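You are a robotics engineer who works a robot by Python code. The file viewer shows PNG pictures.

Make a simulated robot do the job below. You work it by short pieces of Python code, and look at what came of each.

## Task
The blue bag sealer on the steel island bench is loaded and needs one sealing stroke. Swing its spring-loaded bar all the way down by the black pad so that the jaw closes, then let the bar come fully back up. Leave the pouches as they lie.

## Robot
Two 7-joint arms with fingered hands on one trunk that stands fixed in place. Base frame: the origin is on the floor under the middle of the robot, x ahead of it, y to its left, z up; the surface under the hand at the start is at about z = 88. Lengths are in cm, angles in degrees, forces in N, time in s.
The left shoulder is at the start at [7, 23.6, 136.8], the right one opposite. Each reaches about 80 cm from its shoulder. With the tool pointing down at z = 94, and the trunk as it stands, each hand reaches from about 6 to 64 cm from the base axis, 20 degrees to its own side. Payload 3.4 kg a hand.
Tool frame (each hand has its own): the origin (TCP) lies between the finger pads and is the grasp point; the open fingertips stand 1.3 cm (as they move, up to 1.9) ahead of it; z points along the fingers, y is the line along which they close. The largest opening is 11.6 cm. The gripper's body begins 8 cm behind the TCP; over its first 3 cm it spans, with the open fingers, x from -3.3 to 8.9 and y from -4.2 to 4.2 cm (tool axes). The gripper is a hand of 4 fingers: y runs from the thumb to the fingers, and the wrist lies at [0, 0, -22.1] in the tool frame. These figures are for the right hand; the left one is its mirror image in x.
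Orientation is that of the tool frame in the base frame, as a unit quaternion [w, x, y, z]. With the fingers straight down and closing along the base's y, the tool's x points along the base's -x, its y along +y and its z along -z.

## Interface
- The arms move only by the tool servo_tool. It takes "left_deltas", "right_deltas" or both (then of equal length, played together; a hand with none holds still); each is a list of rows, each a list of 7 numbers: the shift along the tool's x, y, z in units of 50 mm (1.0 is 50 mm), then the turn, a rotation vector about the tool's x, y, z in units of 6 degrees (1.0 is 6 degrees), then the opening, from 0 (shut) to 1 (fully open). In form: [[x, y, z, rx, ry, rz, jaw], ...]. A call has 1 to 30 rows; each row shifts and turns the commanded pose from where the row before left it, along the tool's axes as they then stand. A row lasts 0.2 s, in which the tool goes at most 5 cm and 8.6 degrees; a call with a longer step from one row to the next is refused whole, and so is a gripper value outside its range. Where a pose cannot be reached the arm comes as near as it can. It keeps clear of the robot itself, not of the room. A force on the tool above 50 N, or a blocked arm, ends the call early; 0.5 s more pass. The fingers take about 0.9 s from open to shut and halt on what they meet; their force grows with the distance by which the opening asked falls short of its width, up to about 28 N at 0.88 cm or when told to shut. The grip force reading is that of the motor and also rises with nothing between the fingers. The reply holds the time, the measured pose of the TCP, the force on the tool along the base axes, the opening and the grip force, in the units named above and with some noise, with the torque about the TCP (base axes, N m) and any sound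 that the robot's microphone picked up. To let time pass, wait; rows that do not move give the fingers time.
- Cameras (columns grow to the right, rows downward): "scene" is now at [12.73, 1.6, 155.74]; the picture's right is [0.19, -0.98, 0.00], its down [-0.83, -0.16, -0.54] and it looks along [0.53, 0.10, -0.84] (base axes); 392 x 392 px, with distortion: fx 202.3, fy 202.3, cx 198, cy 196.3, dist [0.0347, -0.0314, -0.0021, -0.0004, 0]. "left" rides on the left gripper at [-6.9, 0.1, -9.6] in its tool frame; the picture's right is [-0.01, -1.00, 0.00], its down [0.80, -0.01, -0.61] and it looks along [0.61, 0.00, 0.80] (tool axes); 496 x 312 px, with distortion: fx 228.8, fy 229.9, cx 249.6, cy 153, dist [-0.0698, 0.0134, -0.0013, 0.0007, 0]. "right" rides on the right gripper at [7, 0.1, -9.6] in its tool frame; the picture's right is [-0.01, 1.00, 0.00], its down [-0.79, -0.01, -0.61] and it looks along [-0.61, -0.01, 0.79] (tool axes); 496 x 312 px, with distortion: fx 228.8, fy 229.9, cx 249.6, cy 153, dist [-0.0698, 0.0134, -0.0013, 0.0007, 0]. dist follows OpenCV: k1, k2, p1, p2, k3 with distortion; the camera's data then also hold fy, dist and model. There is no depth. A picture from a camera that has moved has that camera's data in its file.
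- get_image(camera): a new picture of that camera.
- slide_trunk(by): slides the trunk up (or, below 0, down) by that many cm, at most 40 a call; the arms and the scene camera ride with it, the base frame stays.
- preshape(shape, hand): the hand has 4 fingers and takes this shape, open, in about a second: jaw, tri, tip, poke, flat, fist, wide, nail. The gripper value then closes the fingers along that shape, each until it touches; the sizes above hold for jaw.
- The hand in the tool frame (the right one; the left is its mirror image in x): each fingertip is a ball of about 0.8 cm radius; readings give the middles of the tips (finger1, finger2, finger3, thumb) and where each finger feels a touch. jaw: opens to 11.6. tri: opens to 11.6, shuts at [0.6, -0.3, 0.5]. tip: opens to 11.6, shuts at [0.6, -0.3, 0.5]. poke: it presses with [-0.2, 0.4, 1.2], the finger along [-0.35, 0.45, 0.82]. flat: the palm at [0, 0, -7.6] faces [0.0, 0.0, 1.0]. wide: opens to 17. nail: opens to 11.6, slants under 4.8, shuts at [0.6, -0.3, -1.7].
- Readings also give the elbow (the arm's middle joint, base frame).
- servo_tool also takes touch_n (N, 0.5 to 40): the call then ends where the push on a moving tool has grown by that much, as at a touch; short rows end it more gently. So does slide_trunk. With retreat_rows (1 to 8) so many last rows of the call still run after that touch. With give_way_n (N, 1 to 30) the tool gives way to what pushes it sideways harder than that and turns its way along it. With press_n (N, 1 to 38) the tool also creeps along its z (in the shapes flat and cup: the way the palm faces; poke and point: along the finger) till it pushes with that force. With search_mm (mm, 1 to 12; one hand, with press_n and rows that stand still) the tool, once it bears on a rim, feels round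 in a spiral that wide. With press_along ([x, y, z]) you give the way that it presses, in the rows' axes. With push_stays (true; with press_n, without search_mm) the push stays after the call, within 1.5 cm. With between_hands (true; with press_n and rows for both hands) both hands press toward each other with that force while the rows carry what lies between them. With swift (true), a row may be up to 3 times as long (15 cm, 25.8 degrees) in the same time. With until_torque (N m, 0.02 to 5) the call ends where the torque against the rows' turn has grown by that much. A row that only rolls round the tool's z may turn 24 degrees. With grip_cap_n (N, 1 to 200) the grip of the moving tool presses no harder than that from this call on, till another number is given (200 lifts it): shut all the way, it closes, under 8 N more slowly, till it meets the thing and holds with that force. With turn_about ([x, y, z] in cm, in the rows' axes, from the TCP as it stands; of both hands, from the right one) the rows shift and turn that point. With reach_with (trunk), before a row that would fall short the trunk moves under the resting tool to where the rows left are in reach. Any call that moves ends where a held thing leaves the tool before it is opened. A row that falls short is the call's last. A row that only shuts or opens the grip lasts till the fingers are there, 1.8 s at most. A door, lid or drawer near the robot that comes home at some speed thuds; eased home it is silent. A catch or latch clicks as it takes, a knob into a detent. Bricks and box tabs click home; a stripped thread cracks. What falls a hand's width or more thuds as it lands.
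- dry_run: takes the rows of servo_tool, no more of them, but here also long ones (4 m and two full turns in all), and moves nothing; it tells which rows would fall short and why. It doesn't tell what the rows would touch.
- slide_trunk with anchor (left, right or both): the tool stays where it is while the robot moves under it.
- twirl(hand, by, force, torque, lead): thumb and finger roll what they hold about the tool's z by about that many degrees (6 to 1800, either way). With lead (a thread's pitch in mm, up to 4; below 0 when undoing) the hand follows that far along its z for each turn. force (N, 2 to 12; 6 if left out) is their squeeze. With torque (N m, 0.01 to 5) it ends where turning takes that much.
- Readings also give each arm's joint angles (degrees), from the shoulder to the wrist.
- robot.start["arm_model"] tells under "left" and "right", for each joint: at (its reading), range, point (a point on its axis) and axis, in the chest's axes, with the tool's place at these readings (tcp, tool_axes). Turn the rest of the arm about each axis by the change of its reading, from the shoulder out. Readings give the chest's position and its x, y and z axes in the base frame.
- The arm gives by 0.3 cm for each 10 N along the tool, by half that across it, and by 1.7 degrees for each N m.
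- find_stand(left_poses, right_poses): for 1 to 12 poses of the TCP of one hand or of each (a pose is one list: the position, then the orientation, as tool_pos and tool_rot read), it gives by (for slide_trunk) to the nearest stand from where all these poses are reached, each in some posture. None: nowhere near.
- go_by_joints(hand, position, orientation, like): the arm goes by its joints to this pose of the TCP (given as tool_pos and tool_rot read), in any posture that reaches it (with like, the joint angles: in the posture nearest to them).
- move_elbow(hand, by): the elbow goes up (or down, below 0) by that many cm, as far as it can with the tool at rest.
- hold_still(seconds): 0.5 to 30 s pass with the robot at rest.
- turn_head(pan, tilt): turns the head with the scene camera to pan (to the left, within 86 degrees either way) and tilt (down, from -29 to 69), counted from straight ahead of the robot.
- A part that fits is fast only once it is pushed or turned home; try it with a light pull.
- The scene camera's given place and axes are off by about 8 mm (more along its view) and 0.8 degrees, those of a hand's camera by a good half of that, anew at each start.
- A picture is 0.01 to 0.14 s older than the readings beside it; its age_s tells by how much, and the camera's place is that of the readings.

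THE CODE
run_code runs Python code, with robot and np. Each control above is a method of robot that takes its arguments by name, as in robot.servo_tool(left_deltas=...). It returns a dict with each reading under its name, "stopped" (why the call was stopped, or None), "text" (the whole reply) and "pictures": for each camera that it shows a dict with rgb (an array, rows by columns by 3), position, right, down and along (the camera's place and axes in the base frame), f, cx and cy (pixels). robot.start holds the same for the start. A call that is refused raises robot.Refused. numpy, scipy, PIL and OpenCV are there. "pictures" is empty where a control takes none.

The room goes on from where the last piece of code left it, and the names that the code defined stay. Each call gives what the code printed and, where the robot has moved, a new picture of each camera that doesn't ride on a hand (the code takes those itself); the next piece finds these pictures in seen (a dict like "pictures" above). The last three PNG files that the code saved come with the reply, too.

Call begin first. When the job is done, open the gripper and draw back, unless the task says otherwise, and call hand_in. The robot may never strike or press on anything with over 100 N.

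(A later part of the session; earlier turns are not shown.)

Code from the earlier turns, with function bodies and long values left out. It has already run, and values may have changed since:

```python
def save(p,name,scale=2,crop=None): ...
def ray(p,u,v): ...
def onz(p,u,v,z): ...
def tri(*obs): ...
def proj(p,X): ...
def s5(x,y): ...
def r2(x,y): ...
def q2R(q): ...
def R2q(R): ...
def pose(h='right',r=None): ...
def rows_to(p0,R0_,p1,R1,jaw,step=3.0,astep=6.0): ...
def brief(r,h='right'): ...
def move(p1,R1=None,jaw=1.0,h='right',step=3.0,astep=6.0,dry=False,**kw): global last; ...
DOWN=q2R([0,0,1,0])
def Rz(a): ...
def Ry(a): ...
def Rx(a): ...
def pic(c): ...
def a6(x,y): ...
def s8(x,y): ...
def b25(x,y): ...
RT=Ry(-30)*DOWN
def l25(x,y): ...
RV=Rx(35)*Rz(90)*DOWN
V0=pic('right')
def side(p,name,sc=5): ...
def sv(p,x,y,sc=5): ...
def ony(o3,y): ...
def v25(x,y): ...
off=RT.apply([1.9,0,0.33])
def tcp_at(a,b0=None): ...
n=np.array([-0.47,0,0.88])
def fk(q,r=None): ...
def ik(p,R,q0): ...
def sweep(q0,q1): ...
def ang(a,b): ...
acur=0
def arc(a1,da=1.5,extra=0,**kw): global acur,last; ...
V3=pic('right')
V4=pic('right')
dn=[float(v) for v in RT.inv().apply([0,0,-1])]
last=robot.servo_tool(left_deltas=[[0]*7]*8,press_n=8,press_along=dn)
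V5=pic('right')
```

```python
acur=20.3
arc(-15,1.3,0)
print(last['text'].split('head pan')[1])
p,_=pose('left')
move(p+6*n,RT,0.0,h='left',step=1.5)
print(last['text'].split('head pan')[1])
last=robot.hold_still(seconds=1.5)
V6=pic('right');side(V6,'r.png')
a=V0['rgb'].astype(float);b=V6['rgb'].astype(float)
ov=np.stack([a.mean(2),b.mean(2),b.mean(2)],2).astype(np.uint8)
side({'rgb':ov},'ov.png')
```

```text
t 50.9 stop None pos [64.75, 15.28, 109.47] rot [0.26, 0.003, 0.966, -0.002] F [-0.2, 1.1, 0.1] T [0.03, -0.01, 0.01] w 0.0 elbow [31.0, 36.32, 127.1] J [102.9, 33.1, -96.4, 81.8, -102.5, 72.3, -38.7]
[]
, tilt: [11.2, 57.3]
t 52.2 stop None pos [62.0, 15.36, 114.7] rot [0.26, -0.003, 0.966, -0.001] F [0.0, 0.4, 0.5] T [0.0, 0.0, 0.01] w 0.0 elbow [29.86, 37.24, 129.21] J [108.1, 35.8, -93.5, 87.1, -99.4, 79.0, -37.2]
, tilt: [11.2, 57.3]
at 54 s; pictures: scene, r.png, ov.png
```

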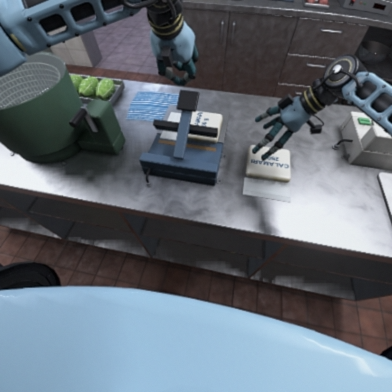

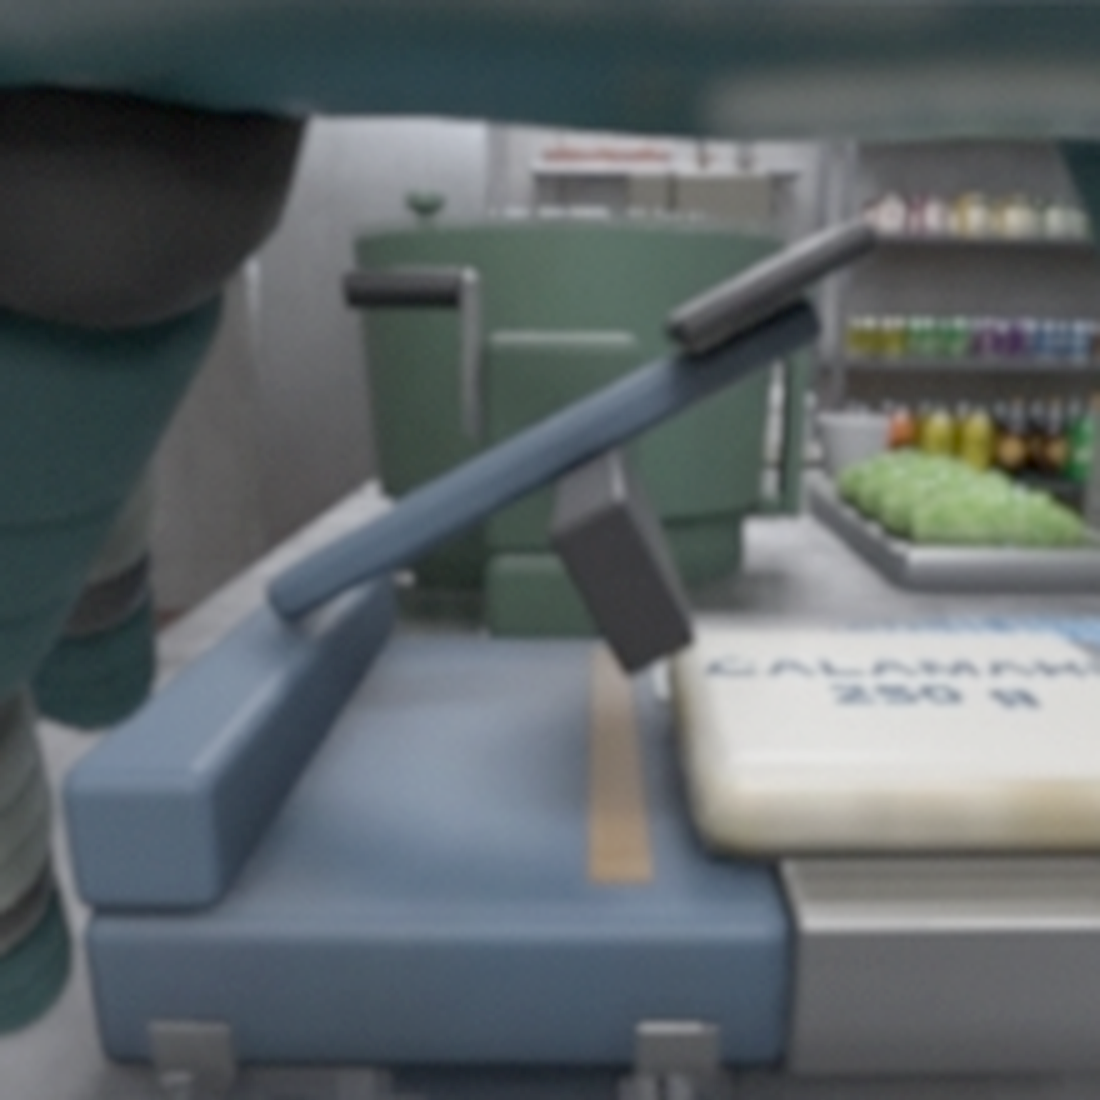

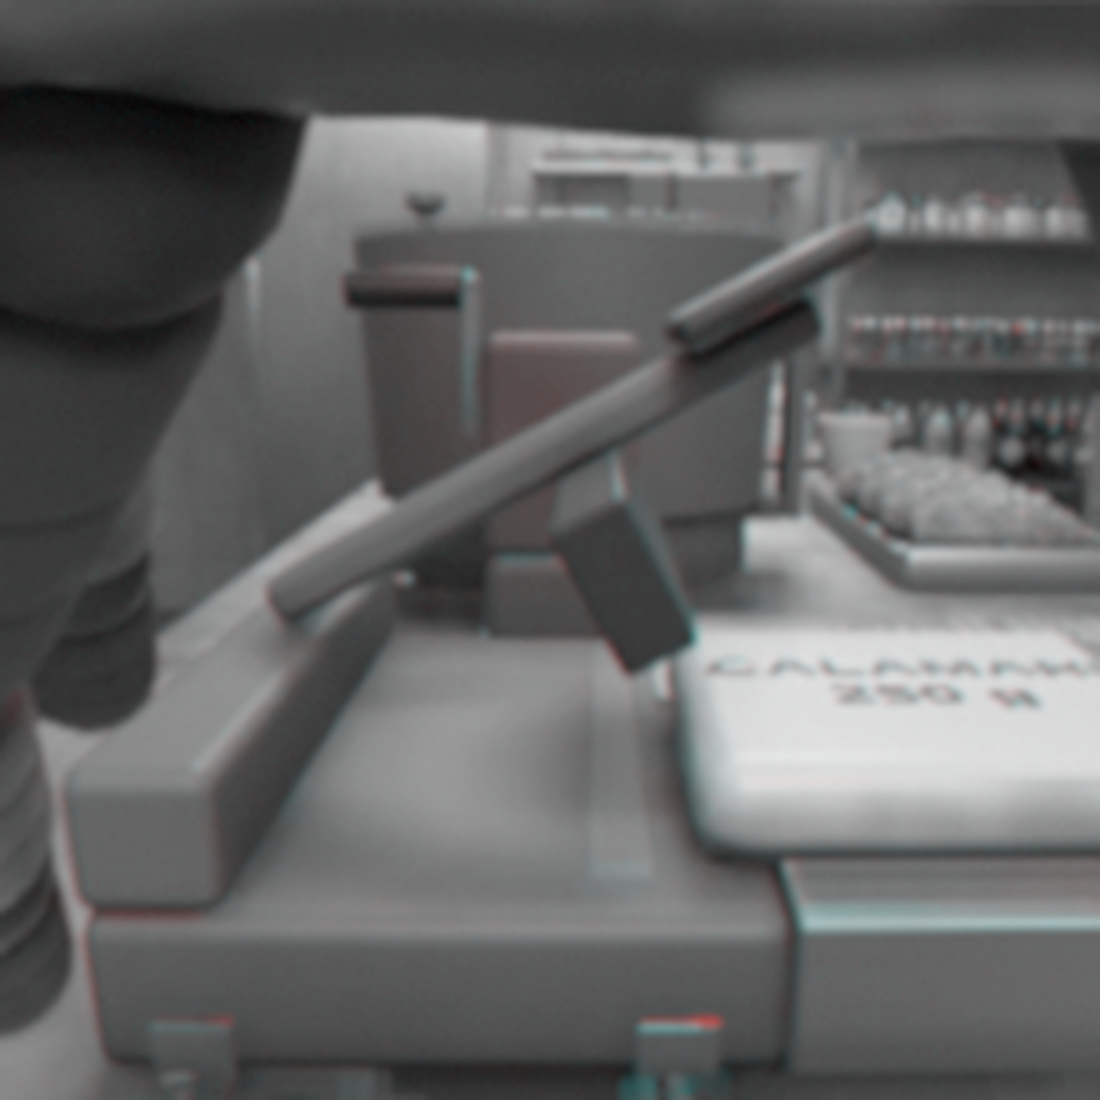

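```python
move([56,16,120],RT,0.0,h='left',step=2.5)
last=robot.servo_tool(left_deltas=[[0,0,0,0,0,0,1]]);brief(last,'left')
L2=pic('left');save(L2,'l.png',2)
move([45,21,124],RT,1.0,h='left',step=2.5)
move([56,-12,112],RV,1.0,step=2.5)
move([46,-18,118],Rz(90)*DOWN,1.0,step=2.5)
print(last['text'].split('head pan')[1])
save(pic('scene'),'s.png',4,(0,50,392,250))
```

```text
t 55.5 stop None pos [55.87, 15.8, 120.07] rot [0.257, 0.0, 0.966, 0.001] F [-0.9, -0.1, -0.6] T [0.0, -0.01, 0.03] w 0.0 elbow [27.26, 39.76, 130.76] J [114.5, 41.6, -89.3, 98.5, -94.6, 87.8, -33.0]
t 56.5 stop None pos [55.83, 15.78, 120.1] rot [0.257, 0.0, 0.966, 0.001] F [-0.1, 1.3, -0.5] T [0.04, 0.0, 0.0] w 11.56 elbow [27.26, 39.76, 130.76] J [114.6, 41.6, -89.3, 98.6, -94.6, 87.9, -32.9]
t 58.3 stop None pos [44.9, 21.1, 124.07] rot [0.259, -0.002, 0.966, 0.002] F [0.1, -1.0, -0.1] T [0.03, -0.03, 0.0] w 11.57 elbow [20.4, 45.98, 131.0] J [123.1, 59.5, -83.4, 119.2, -84.3, 97.3, -29.8]
t 60.1 stop None pos [56.04, -12.06, 112.07] rot [0.212, -0.674, 0.675, 0.213] F [-1.0, -0.1, 0.1] T [0.01, -0.01, -0.02] w 11.61 elbow [29.55, -39.03, 123.75] J [93.5, 40.2, -80.1, 74.3, -62.0, 82.0, 35.2]
t 61.9 stop None pos [46.03, -18.02, 118.01] rot [-0.002, 0.707, -0.707, -0.002] F [0.7, 0.3, -0.4] T [-0.01, 0.0, 0.0] w 11.61 elbow [26.91, -40.15, 130.4] J [111.9, 43.6, -85.6, 95.7, -71.6, 107.0, 55.6]
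, tilt: [11.2, 57.3]
at 62 s; pictures: scene, l.png, s.png
```

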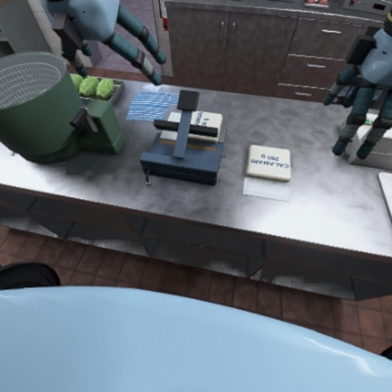

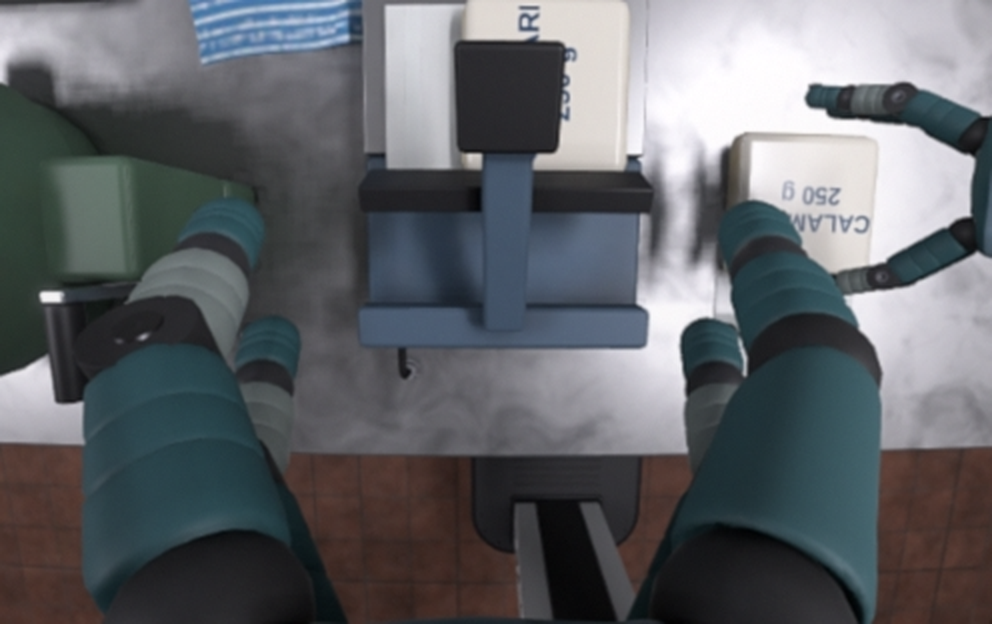

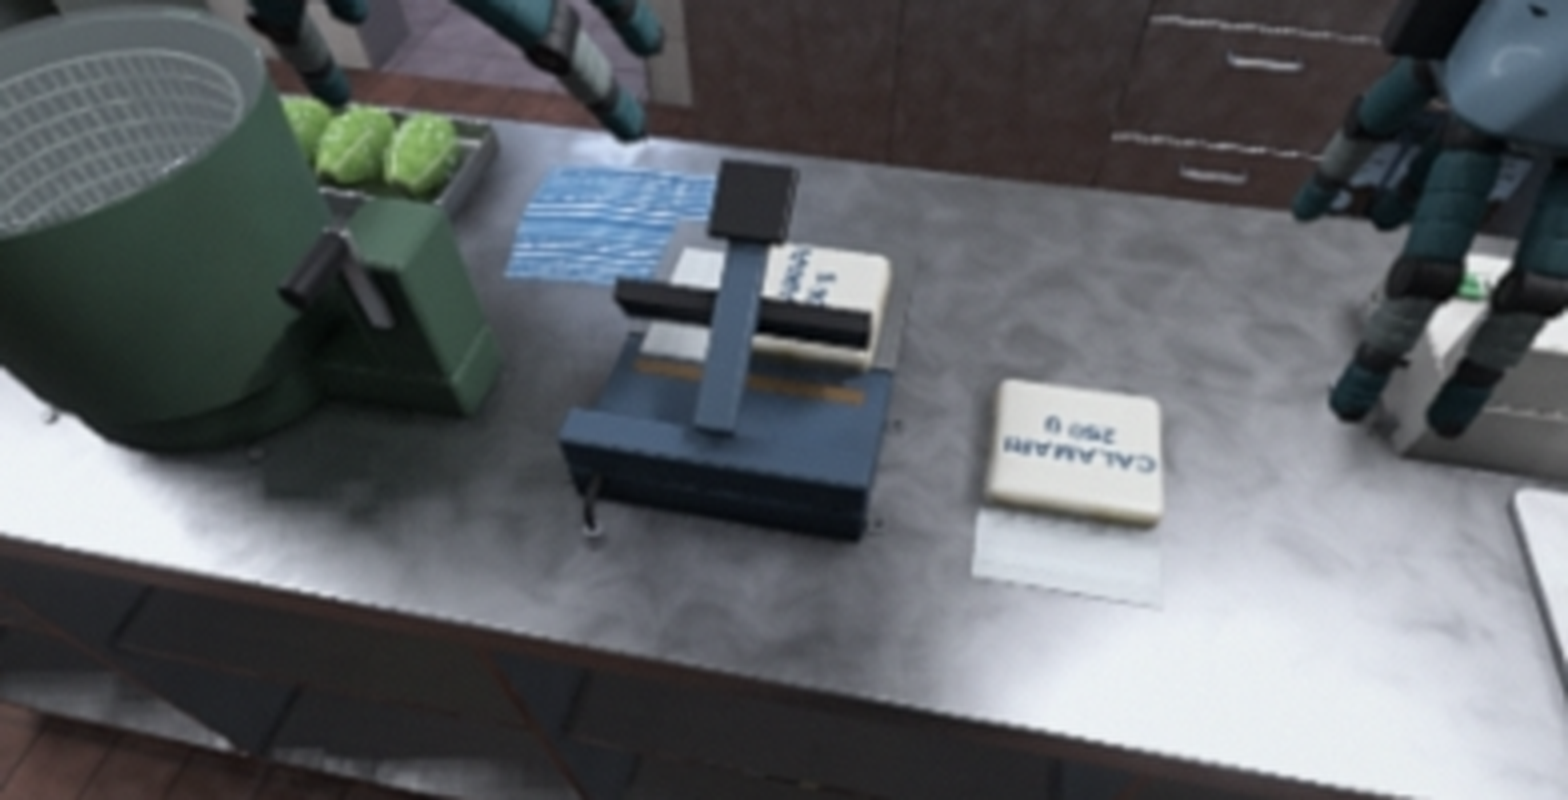

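Request:
hand_in()

```text
Handed in.
```

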